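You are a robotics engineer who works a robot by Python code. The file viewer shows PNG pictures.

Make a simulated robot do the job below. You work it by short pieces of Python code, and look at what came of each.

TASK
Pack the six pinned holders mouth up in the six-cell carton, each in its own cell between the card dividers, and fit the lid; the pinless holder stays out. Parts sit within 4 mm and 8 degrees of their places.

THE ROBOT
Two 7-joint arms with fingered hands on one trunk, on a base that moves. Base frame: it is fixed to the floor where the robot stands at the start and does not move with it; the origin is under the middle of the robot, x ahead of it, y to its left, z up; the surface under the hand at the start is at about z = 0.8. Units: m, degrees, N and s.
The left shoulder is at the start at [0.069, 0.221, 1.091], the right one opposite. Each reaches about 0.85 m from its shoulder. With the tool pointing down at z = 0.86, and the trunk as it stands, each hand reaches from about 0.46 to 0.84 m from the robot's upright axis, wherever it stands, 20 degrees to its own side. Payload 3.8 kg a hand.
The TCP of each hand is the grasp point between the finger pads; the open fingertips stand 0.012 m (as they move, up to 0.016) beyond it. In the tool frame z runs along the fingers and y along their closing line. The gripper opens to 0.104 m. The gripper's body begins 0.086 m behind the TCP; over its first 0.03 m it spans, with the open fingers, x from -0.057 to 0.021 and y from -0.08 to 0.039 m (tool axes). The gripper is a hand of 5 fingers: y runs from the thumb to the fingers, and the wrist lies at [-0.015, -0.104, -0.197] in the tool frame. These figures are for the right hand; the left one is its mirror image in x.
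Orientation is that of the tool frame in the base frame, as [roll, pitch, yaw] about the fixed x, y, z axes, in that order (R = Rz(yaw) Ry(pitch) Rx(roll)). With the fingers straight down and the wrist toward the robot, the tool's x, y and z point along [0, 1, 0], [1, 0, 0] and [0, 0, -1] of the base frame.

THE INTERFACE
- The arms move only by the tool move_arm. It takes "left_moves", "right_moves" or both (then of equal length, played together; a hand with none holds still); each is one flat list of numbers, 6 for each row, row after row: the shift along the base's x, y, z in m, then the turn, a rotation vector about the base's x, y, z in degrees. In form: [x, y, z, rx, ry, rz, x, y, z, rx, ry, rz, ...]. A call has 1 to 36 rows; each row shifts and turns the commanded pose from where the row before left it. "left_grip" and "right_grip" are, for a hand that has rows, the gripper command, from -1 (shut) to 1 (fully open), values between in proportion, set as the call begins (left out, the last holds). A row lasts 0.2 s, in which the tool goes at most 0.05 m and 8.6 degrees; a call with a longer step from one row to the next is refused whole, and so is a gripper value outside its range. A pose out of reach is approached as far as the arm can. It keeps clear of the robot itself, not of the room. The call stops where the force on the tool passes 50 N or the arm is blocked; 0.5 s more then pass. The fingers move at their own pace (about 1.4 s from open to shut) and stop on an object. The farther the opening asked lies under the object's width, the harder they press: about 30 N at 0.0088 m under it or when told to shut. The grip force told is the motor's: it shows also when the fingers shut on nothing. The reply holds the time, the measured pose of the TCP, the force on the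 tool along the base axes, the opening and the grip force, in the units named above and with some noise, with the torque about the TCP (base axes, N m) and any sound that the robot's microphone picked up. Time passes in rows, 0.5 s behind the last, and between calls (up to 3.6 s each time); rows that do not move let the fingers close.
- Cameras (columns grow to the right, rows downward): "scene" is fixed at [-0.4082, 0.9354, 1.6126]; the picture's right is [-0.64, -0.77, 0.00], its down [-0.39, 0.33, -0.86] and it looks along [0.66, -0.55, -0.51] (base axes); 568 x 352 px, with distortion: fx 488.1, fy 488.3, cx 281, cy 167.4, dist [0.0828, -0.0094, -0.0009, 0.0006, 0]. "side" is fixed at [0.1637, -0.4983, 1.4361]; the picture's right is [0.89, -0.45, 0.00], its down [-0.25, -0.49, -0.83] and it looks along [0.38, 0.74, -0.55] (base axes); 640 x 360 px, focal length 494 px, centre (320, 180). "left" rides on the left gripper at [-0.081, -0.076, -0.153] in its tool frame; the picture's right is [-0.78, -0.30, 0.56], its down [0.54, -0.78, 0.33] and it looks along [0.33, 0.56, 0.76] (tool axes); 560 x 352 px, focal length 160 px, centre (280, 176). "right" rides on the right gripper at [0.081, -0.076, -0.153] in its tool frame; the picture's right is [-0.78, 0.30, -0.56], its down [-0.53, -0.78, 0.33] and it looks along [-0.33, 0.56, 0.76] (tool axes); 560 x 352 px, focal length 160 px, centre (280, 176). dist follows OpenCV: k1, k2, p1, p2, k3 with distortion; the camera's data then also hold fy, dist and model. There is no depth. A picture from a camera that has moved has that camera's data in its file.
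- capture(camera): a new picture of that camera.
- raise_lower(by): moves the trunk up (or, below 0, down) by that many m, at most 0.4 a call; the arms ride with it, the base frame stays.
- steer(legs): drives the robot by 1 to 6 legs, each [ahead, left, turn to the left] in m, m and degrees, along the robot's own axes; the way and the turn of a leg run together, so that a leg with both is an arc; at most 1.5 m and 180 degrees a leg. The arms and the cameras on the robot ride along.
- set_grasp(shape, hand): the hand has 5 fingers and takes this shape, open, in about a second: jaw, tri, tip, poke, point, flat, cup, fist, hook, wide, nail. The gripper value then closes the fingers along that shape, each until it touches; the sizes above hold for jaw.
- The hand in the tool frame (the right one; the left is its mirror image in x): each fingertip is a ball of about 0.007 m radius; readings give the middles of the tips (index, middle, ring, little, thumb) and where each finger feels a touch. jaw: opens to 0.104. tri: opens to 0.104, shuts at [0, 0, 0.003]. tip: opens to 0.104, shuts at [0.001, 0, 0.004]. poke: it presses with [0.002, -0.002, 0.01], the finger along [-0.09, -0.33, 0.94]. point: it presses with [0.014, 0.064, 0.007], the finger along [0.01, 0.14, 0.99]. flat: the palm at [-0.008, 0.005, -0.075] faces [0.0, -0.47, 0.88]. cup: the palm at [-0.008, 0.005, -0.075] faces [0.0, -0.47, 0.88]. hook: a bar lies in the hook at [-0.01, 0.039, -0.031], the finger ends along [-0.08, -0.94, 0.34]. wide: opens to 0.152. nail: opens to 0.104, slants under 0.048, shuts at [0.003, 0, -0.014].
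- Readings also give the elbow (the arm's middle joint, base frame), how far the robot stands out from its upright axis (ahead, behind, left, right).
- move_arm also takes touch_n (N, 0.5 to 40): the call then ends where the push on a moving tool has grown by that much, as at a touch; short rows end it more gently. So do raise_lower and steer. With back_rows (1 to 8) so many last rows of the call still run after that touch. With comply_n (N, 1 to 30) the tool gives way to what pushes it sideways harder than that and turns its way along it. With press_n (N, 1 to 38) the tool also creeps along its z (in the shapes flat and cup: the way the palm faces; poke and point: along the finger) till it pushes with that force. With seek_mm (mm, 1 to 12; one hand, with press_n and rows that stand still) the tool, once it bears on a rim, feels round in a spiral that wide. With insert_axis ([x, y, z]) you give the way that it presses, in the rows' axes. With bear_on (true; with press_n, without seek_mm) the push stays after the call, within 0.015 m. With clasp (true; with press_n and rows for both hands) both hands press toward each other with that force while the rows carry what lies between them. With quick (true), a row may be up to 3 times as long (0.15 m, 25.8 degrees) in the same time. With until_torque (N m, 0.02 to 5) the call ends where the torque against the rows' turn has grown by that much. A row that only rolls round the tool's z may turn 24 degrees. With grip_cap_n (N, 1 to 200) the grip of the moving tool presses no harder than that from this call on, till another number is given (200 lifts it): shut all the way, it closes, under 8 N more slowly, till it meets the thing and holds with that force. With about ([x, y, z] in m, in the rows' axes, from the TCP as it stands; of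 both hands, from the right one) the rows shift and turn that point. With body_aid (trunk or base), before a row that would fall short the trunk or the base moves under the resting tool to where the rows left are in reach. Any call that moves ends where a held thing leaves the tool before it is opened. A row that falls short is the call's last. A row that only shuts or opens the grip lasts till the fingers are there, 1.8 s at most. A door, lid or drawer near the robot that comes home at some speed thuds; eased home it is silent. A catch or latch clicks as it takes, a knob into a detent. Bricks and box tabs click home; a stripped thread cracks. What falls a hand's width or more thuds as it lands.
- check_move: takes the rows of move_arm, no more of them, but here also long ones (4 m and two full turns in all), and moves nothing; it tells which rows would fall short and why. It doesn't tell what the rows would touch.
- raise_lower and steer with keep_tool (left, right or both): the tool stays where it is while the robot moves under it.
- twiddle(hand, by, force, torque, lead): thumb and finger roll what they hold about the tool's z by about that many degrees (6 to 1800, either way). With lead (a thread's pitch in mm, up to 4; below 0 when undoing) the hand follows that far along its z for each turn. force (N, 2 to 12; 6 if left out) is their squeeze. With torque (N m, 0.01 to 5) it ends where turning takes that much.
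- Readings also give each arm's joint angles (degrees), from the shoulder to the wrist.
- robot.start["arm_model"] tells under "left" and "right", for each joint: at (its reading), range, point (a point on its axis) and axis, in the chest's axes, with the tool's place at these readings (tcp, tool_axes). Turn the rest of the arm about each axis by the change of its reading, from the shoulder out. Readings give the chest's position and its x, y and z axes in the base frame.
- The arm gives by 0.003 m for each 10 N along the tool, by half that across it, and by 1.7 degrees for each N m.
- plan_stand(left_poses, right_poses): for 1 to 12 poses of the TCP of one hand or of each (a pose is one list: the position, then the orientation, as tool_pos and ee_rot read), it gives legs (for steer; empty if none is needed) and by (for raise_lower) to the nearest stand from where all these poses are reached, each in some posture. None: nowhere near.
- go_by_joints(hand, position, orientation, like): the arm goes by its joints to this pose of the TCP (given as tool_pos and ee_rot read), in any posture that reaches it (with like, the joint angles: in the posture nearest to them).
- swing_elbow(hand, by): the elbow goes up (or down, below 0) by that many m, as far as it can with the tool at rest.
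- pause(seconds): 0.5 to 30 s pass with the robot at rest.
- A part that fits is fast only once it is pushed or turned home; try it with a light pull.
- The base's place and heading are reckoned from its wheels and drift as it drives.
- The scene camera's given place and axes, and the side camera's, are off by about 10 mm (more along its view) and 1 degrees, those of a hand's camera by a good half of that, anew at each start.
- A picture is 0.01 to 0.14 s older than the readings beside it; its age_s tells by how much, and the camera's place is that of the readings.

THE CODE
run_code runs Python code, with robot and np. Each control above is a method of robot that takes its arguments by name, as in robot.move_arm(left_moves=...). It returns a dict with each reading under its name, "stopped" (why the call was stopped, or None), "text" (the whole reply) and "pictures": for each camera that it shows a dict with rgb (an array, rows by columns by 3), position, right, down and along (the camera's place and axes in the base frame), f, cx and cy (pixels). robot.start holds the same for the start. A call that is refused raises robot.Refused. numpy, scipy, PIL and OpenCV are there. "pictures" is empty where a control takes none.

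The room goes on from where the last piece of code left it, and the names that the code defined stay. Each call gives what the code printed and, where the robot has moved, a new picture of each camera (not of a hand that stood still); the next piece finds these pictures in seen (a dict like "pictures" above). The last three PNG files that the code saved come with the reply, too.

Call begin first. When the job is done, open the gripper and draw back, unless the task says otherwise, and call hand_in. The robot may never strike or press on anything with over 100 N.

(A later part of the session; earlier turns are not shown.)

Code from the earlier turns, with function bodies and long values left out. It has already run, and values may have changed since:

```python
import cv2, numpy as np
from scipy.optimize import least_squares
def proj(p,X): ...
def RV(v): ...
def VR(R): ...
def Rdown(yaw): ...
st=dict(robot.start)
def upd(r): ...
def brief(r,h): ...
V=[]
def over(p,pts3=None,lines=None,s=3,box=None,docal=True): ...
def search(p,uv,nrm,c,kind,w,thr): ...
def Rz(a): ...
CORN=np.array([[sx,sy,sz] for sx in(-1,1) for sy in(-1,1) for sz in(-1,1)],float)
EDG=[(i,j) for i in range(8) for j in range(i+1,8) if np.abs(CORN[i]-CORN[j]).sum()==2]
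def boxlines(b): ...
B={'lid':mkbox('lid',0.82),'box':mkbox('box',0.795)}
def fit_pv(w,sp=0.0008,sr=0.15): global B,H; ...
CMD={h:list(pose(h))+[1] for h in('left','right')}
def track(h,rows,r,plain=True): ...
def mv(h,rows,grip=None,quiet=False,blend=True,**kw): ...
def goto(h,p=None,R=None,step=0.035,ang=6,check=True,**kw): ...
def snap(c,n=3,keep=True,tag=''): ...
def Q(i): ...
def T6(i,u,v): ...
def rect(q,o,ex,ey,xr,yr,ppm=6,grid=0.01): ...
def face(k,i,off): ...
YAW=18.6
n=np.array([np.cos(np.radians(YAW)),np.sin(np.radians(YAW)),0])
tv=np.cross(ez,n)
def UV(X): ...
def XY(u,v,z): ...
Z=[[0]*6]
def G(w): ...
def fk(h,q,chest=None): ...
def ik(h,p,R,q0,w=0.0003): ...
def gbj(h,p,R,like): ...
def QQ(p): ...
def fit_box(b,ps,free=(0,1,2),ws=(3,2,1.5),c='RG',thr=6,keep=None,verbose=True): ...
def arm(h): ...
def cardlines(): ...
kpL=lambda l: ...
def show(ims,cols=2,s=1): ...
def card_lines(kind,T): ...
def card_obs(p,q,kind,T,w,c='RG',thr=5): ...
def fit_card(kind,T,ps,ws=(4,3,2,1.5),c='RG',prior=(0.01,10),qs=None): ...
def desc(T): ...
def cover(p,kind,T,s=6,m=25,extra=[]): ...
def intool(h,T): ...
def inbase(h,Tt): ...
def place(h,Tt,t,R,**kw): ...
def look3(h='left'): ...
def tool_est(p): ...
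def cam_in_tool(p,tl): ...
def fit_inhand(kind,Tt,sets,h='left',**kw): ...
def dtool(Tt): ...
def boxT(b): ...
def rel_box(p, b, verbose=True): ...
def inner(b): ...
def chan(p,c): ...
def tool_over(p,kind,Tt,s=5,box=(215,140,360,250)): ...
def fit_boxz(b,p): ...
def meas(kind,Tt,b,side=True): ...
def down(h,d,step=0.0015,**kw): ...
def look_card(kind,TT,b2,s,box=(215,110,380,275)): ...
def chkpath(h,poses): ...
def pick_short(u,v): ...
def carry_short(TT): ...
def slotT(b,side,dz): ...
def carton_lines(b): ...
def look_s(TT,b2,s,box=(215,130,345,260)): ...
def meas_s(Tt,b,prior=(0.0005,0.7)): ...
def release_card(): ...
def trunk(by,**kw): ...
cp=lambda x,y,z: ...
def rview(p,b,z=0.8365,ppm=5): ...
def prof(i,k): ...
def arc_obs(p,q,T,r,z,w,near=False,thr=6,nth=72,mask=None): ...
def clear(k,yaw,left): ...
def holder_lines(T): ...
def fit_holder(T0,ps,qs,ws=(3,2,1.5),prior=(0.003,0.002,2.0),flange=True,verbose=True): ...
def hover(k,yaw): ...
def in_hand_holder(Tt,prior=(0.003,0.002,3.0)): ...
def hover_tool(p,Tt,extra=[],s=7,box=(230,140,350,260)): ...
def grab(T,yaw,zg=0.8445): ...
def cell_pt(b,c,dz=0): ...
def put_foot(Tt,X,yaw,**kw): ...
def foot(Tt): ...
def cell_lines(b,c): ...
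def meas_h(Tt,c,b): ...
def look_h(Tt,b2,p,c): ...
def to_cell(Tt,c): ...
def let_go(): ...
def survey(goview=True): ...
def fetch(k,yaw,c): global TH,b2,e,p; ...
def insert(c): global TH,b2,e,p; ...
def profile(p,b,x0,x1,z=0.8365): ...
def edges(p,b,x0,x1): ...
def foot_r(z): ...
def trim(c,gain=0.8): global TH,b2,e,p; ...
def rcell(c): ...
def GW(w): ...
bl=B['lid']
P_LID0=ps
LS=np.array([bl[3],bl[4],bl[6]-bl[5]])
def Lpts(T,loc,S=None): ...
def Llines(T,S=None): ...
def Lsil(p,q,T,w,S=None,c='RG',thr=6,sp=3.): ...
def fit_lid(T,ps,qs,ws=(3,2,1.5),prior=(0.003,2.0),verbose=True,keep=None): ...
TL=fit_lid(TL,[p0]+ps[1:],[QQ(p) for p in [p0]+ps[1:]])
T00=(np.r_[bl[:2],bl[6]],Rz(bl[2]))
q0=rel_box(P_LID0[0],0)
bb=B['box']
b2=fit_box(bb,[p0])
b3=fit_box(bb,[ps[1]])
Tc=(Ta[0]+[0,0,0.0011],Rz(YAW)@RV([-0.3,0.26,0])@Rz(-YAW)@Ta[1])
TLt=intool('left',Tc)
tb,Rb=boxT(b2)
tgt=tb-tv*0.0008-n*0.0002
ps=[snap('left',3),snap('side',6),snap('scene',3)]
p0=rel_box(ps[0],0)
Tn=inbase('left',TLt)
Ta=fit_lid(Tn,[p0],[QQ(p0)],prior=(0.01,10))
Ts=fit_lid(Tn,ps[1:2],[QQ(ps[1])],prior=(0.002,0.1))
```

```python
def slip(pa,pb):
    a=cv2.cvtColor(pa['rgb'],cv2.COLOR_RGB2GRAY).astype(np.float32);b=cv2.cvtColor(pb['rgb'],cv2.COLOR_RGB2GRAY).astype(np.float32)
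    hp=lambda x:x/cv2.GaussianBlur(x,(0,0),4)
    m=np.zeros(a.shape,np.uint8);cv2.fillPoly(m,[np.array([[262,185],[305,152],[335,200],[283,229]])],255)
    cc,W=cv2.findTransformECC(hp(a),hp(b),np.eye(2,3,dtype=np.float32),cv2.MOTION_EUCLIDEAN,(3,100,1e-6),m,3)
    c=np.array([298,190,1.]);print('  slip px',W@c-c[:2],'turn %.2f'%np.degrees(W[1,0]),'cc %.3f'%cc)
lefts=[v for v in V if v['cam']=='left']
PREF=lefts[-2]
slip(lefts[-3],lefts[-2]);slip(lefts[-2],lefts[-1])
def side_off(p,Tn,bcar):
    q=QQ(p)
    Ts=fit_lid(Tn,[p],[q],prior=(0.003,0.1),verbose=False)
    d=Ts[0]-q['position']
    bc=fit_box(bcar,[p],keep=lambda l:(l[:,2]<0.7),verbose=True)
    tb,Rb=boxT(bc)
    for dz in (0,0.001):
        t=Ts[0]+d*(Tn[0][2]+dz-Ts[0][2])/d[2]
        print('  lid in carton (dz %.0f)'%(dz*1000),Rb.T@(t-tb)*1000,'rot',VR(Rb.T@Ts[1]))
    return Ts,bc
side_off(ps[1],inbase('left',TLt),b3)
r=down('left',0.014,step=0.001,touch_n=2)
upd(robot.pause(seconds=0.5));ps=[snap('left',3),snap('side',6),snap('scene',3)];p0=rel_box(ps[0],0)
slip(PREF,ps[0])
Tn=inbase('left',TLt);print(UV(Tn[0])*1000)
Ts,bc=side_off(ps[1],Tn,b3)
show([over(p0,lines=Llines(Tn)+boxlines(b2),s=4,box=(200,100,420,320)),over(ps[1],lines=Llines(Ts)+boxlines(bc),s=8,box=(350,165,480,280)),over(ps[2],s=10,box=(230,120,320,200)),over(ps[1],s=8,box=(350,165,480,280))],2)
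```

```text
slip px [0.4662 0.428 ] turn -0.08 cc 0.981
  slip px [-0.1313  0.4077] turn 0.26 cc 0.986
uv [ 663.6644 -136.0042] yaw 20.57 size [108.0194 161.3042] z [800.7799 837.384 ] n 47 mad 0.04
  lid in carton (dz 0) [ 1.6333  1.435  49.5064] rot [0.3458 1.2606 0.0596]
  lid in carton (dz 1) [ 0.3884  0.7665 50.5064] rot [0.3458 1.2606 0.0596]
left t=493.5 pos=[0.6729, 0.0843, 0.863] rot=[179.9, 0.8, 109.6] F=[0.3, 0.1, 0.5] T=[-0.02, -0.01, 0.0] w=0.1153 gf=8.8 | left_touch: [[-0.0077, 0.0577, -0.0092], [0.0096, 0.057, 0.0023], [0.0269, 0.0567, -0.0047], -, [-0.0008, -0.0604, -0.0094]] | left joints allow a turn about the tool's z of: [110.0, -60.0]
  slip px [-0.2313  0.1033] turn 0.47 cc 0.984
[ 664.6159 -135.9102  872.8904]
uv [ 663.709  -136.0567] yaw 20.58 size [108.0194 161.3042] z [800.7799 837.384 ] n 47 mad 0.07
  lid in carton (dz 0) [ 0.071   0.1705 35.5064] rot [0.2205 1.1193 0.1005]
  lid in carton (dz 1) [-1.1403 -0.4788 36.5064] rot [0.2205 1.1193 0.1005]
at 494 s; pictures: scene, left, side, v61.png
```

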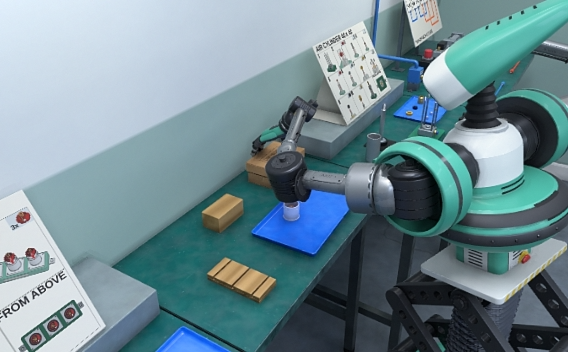

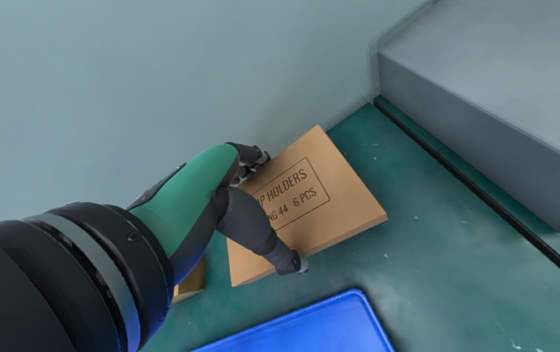

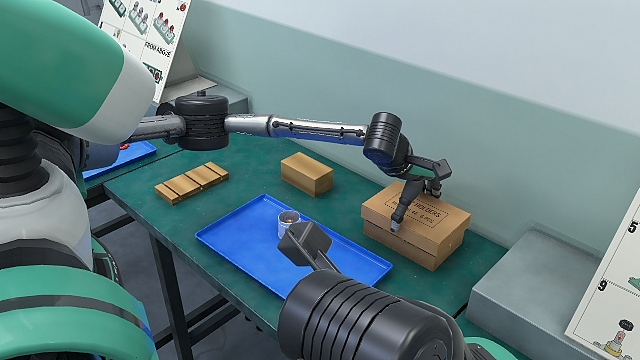

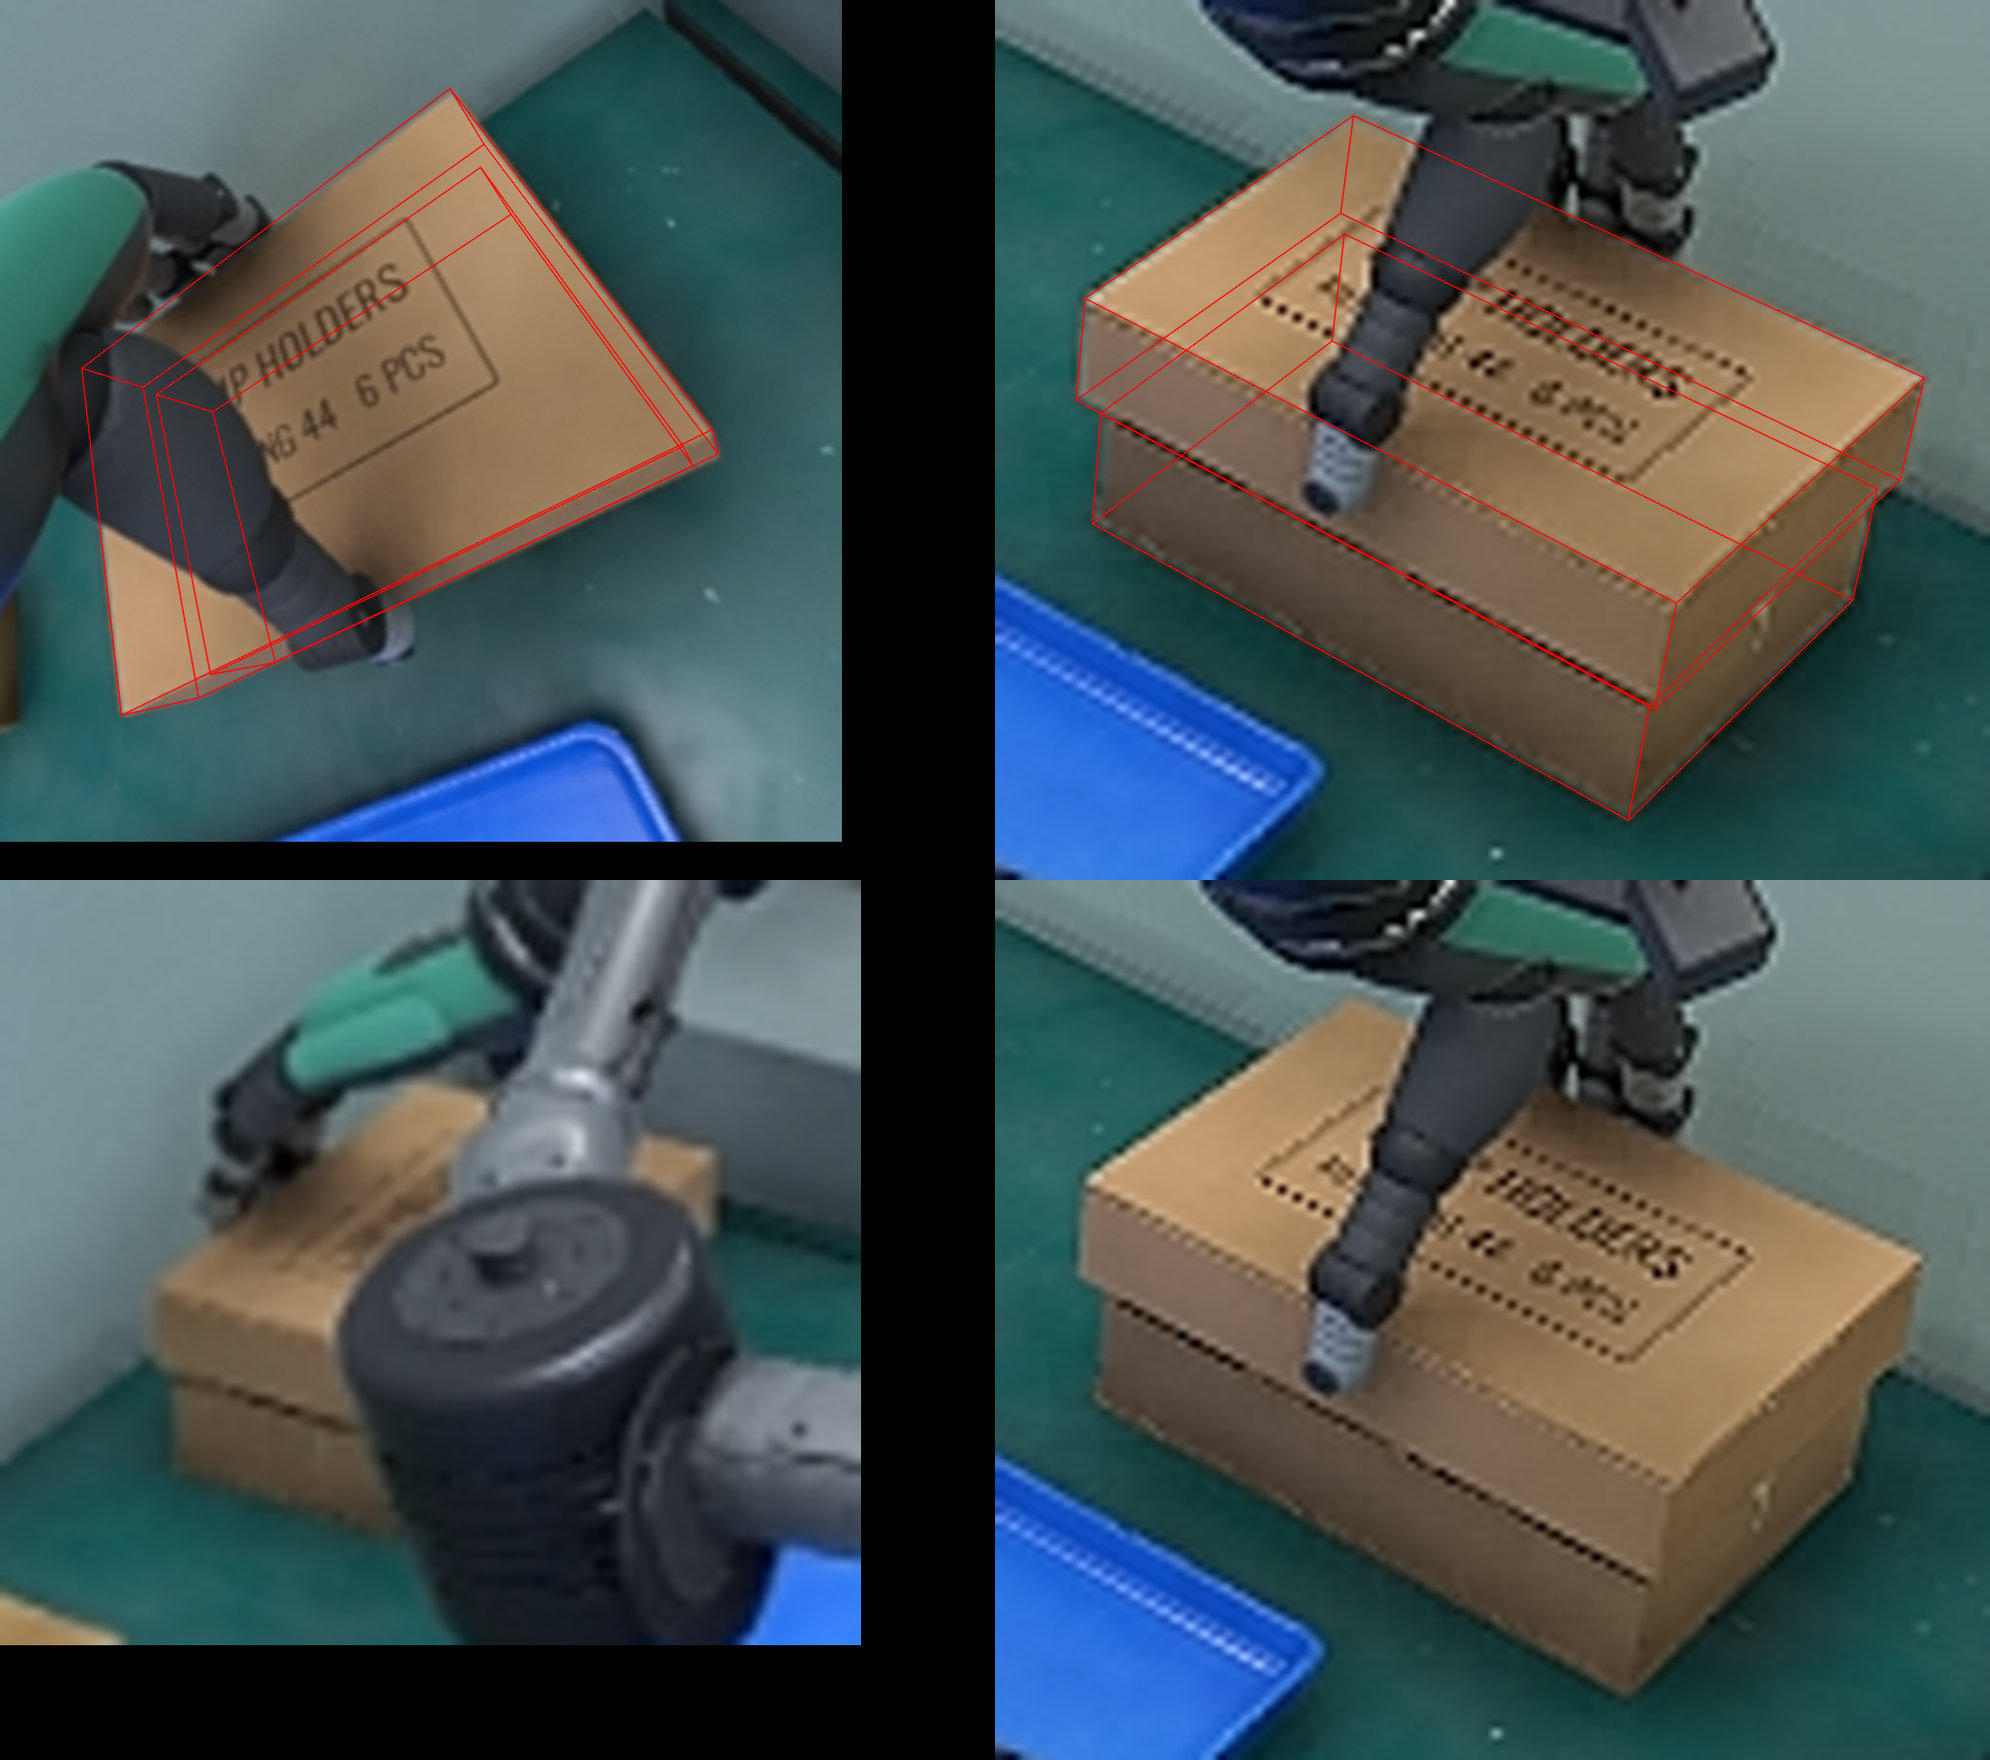

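```python
r=down('left',0.012,step=0.001,touch_n=2)
upd(robot.pause(seconds=0.5));ps=[snap('left',3),snap('side',6),snap('scene',3)];p0=rel_box(ps[0],0);print(brief(st,'left'))
slip(PREF,ps[0])
Tn=inbase('left',TLt);print(UV(Tn[0])*1000)
Ts,bc=side_off(ps[1],Tn,b3)
show([over(p0,lines=Llines(Tn)+boxlines(b2),s=4,box=(200,100,420,320)),over(ps[1],lines=Llines(Ts)+boxlines(bc),s=8,box=(350,165,480,280)),over(ps[2],s=10,box=(230,120,320,200)),over(ps[1],s=8,box=(350,165,480,280))],2)
```

```text
left t=496.6 pos=[0.6736, 0.0853, 0.8531] rot=[179.9, 0.8, 109.6] F=[0.7, 0.0, -0.2] T=[0.01, 0.01, -0.02] w=0.1156 gf=8.7 | left_touch: [[-0.0066, 0.0565, -0.009], [0.0099, 0.0575, 0.0022], [0.0262, 0.0574, -0.0052], -, [-0.0019, -0.0608, -0.0098]] | left joints allow a turn about the tool's z of: [110.0, -60.0]
left t=497.1 pos=[0.6736, 0.0852, 0.8533] rot=[179.9, 0.8, 109.6] F=[-0.3, 0.3, -0.8] T=[-0.02, 0.01, 0.01] w=0.1144 gf=8.8 meanF=[-0.09, 0.09, -0.45] | left_touch: [[-0.0071, 0.0572, -0.0092], [0.011, 0.0574, 0.0018], [0.0267, 0.0577, -0.0055], -, [-0.0013, -0.06, -0.0089]]
  slip px [0.2285 0.4938] turn 0.59 cc 0.978
[ 664.6159 -135.9102  860.8904]
uv [ 663.6572 -136.051 ] yaw 20.56 size [108.0194 161.3042] z [800.7799 837.384 ] n 46 mad 0.06
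  lid in carton (dz 0) [ 2.4294  1.5069 23.5064] rot [0.7999 1.7574 0.0978]
  lid in carton (dz 1) [ 1.2395  0.8685 24.5064] rot [0.7999 1.7574 0.0978]
at 497 s; pictures: scene, left, side, v62.png
```

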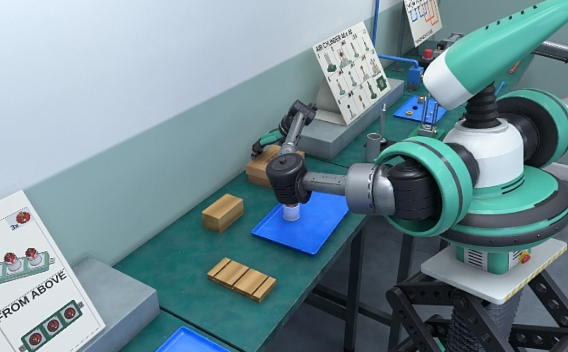

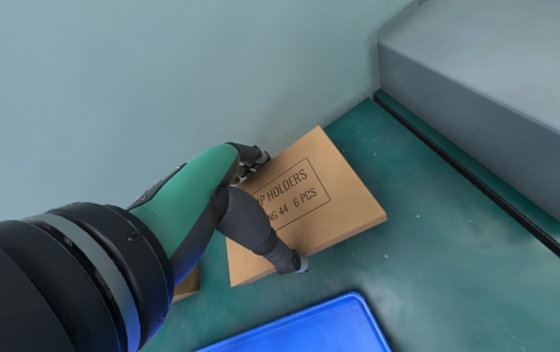

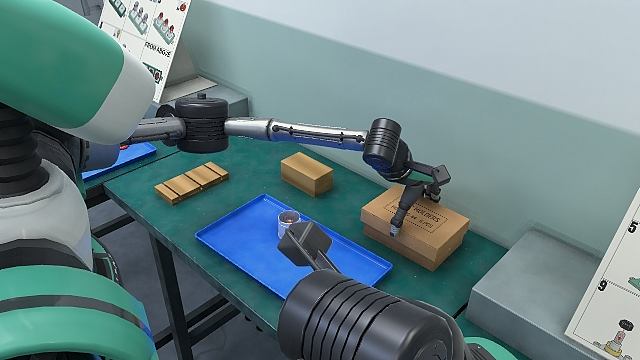

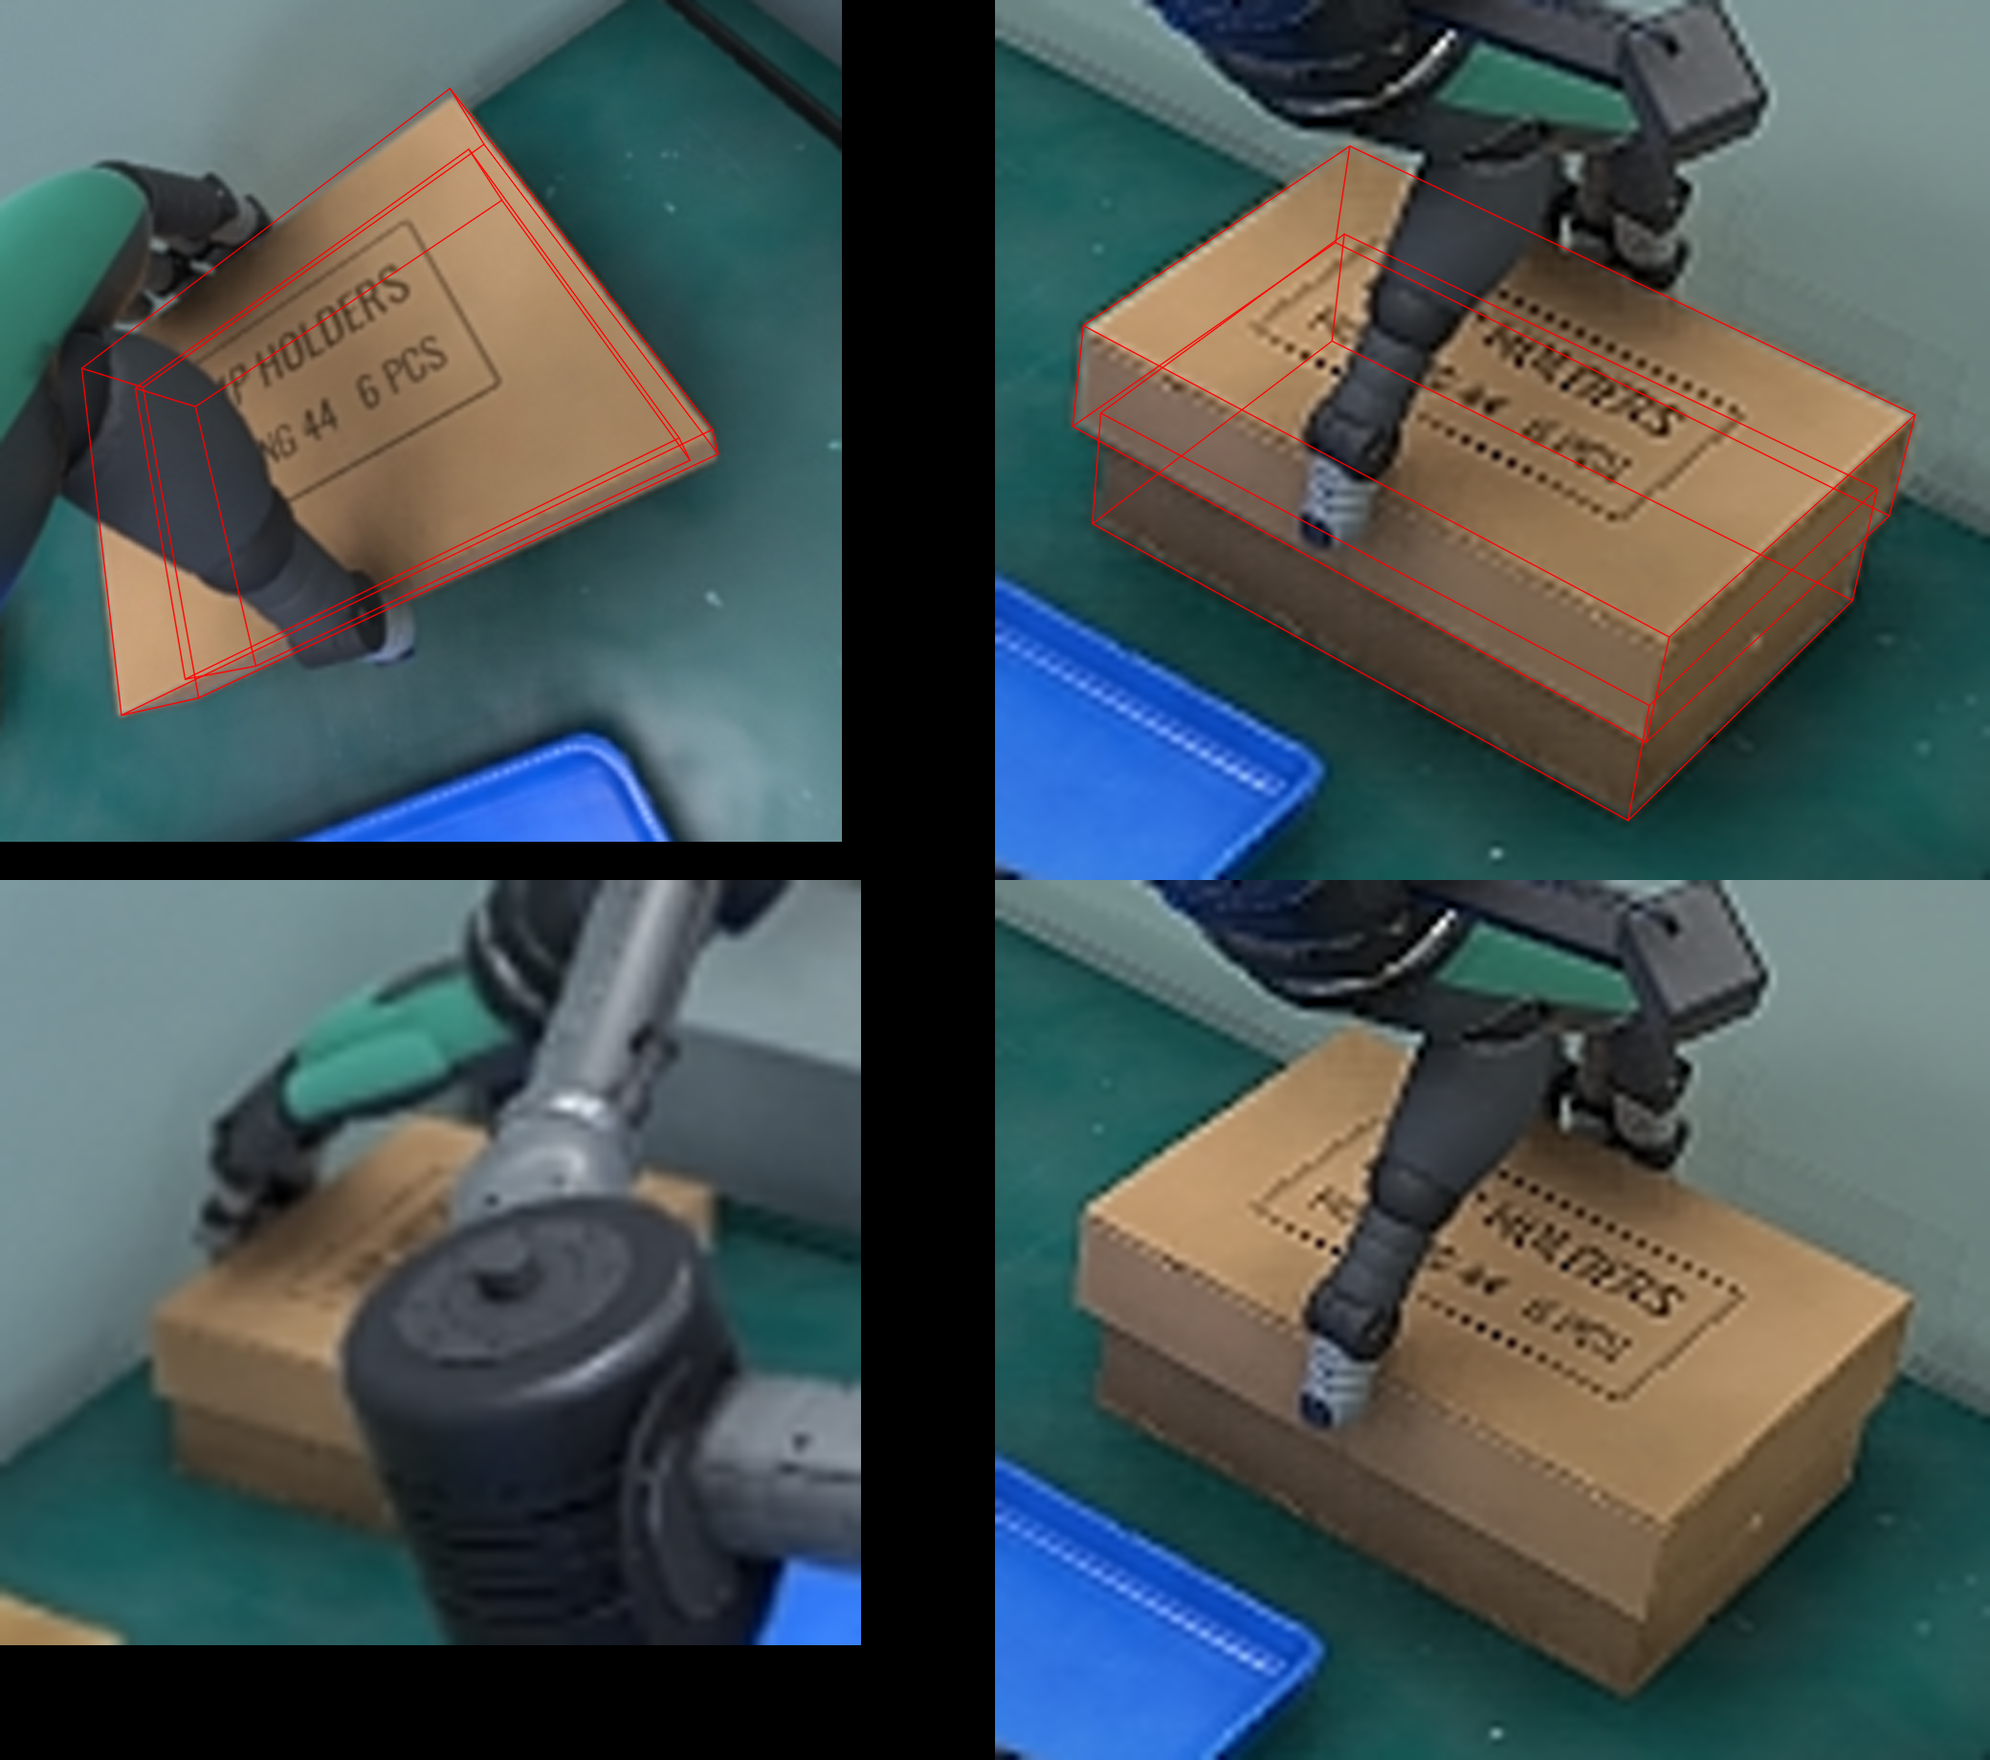

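```python
r=down('left',0.018,step=0.001,touch_n=3)
print(r['text'].split('\n')[0:3])
upd(robot.pause(seconds=0.5));ps=[snap('left',3),snap('side',6),snap('scene',3)];p0=rel_box(ps[0],0);print(brief(st,'left'))
slip(PREF,ps[0])
Tn=inbase('left',TLt);print(UV(Tn[0])*1000)
Ts,bc=side_off(ps[1],Tn,b3)
show([over(p0,lines=Llines(Tn)+boxlines(b2),s=4,box=(200,100,420,320)),over(ps[1],lines=Llines(Ts)+boxlines(bc),s=8,box=(350,165,480,280)),over(ps[2],s=10,box=(230,120,320,200)),over(ps[1],s=8,box=(350,165,480,280))],2)
```

```text
left t=500.8 pos=[0.6745, 0.0847, 0.8393] rot=[179.8, 0.8, 109.6] F=[0.3, 0.6, 2.3] T=[0.05, -0.07, 0.0] w=0.1144 gf=9.1 STOP=stopped in row 16 (left hand): the force on the tool changed by as much as was asked; the commanded pose now lies on the row's line, as far along as the tool got | left_touch: [[-0.0066, 0.057, -0.0089], [0.0109, 0.0568, 0.002], [0.0275, 0.0568, -0.0044], -, [-0.0006, -0.0602, -0.0086]] | left joints allow a turn about the tool's z of: [110.0, -60.0] | stopped in row 16 (left hand): the force on the tool changed by as much as was asked; the commanded pose now lies on the row's line, as far along as the tool got
['clock: 500.8', 'left_tool_pos: [0.6745, 0.0847, 0.8393]', 'left_ee_rot: [179.8, 0.8, 109.6]']
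left t=501.3 pos=[0.6746, 0.0847, 0.8393] rot=[179.8, 0.7, 109.6] F=[0.2, 0.7, 1.6] T=[0.01, -0.11, 0.0] w=0.1144 gf=8.9 meanF=[-0.21, 0.09, 1.6] | left_touch: [[-0.0068, 0.0568, -0.0087], [0.0101, 0.0572, 0.0014], [0.0263, 0.057, -0.005], -, [-0.0011, -0.0598, -0.0085]]
  slip px [-0.3558  0.137 ] turn 0.24 cc 0.978
[ 665.3634 -135.3909  848.2229]
uv [ 663.7085 -135.9922] yaw 20.49 size [108.0194 161.3042] z [800.7799 837.384 ] n 43 mad 0.07
  lid in carton (dz 0) [ 3.249  -0.7838 10.8389] rot [0.9069 2.1974 1.3519]
  lid in carton (dz 1) [ 2.0841 -1.406  11.8389] rot [0.9069 2.1974 1.3519]
at 501 s; pictures: scene, left, side, v63.png
```

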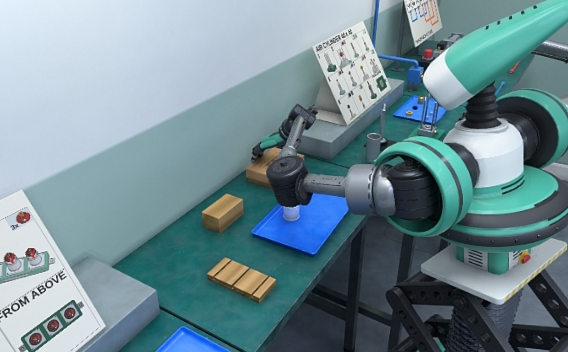

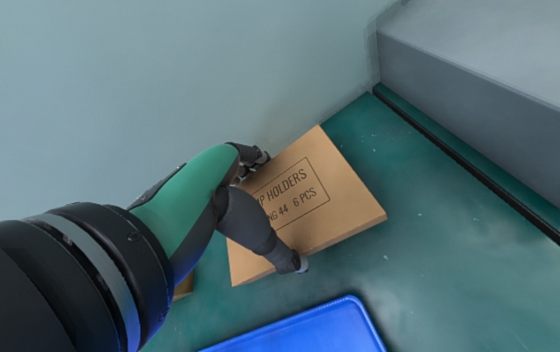

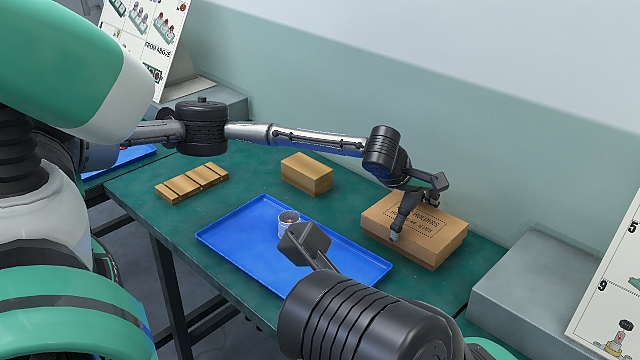

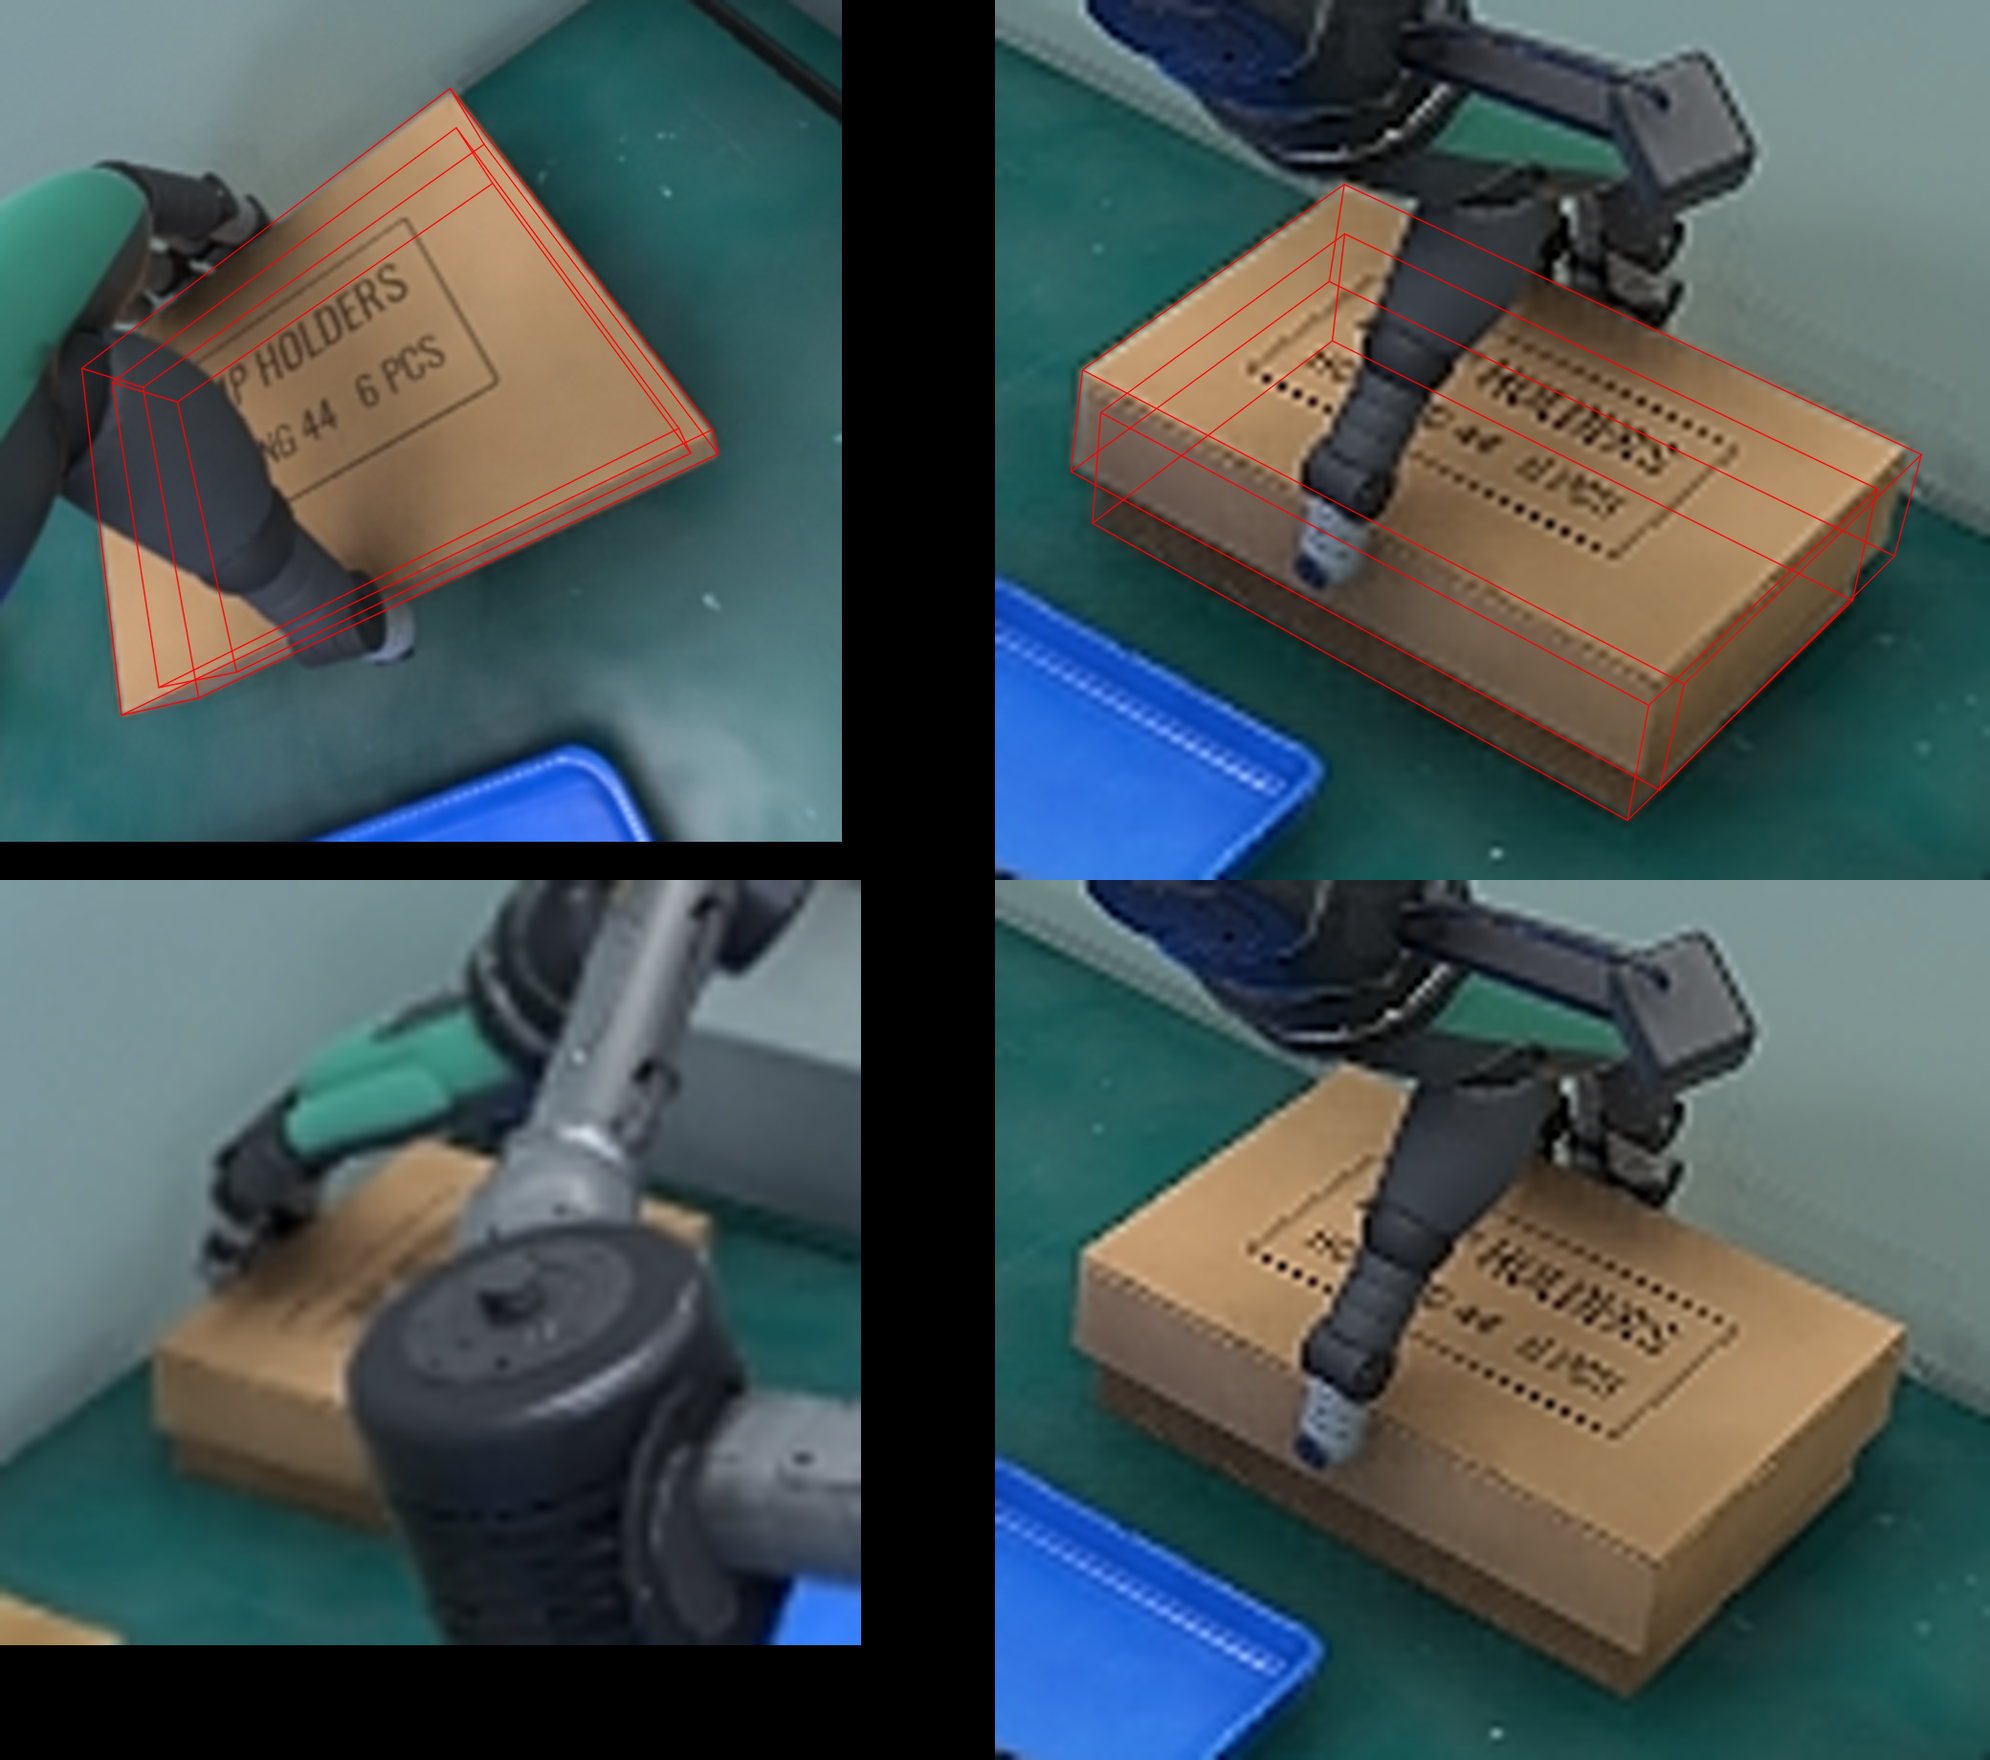

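```python
r=mv('left',Z,grip=GW(0.135));print(r['left_fingertips'])
r=down('left',-0.04,step=0.004,touch_n=3)
goto('left',XY(0.63,-0.09,0.90),Rdown(10),quiet=True,step=0.02)
upd(robot.pause(seconds=0.5));ps=[snap('left',3),snap('side',6),snap('scene',3)];p0=rel_box(ps[0],0)
tb,Rb=boxT(b2);T0=(np.r_[tb[:2],0.849],Rb)
T1=fit_lid(T0,[p0],[QQ(p0)],prior=(0.01,10))
show([over(p0,lines=Llines(T1)+boxlines(b2),s=4,box=(220,100,460,320)),over(ps[1],lines=Llines(T1)+boxlines(b3),s=8,box=(350,165,480,280)),over(ps[0],s=4,box=(220,100,460,320)),over(ps[1],s=8,box=(350,165,480,280))],2)
```

```text
left t=502.6 pos=[0.6744, 0.0845, 0.8395] rot=[179.9, 0.8, 109.6] F=[-0.2, 0.4, -0.5] T=[0.01, -0.01, 0.05] w=0.1344 gf=0.1 meanF=[-0.11, 0.24, 0.48] | left joints allow a turn about the tool's z of: [110.0, -60.0]
[[-0.0057, 0.0736, -0.0085], [0.0115, 0.0748, -0.0049], [0.0271, 0.0749, -0.0103], [0.0433, 0.0694, -0.0294], [-0.0001, -0.0758, -0.0079]]
left t=505.0 pos=[0.6741, 0.0855, 0.8822] rot=[179.9, 0.9, 109.6] F=[-0.1, -0.2, -0.2] T=[-0.02, -0.02, 0.01] w=0.1343 gf=0.1 | left joints allow a turn about the tool's z of: [110.0, -60.0]
  lid uvz [ 664.1465 -135.6384  848.0791] rot(u,v,z) [ 0.3163 -1.5906  1.7045] n [86] mad 0.06 sd [0.1202 0.2735 0.4364] [0.4845 0.3681 0.1383]
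at 507 s; pictures: scene, left, side, v64.png
```

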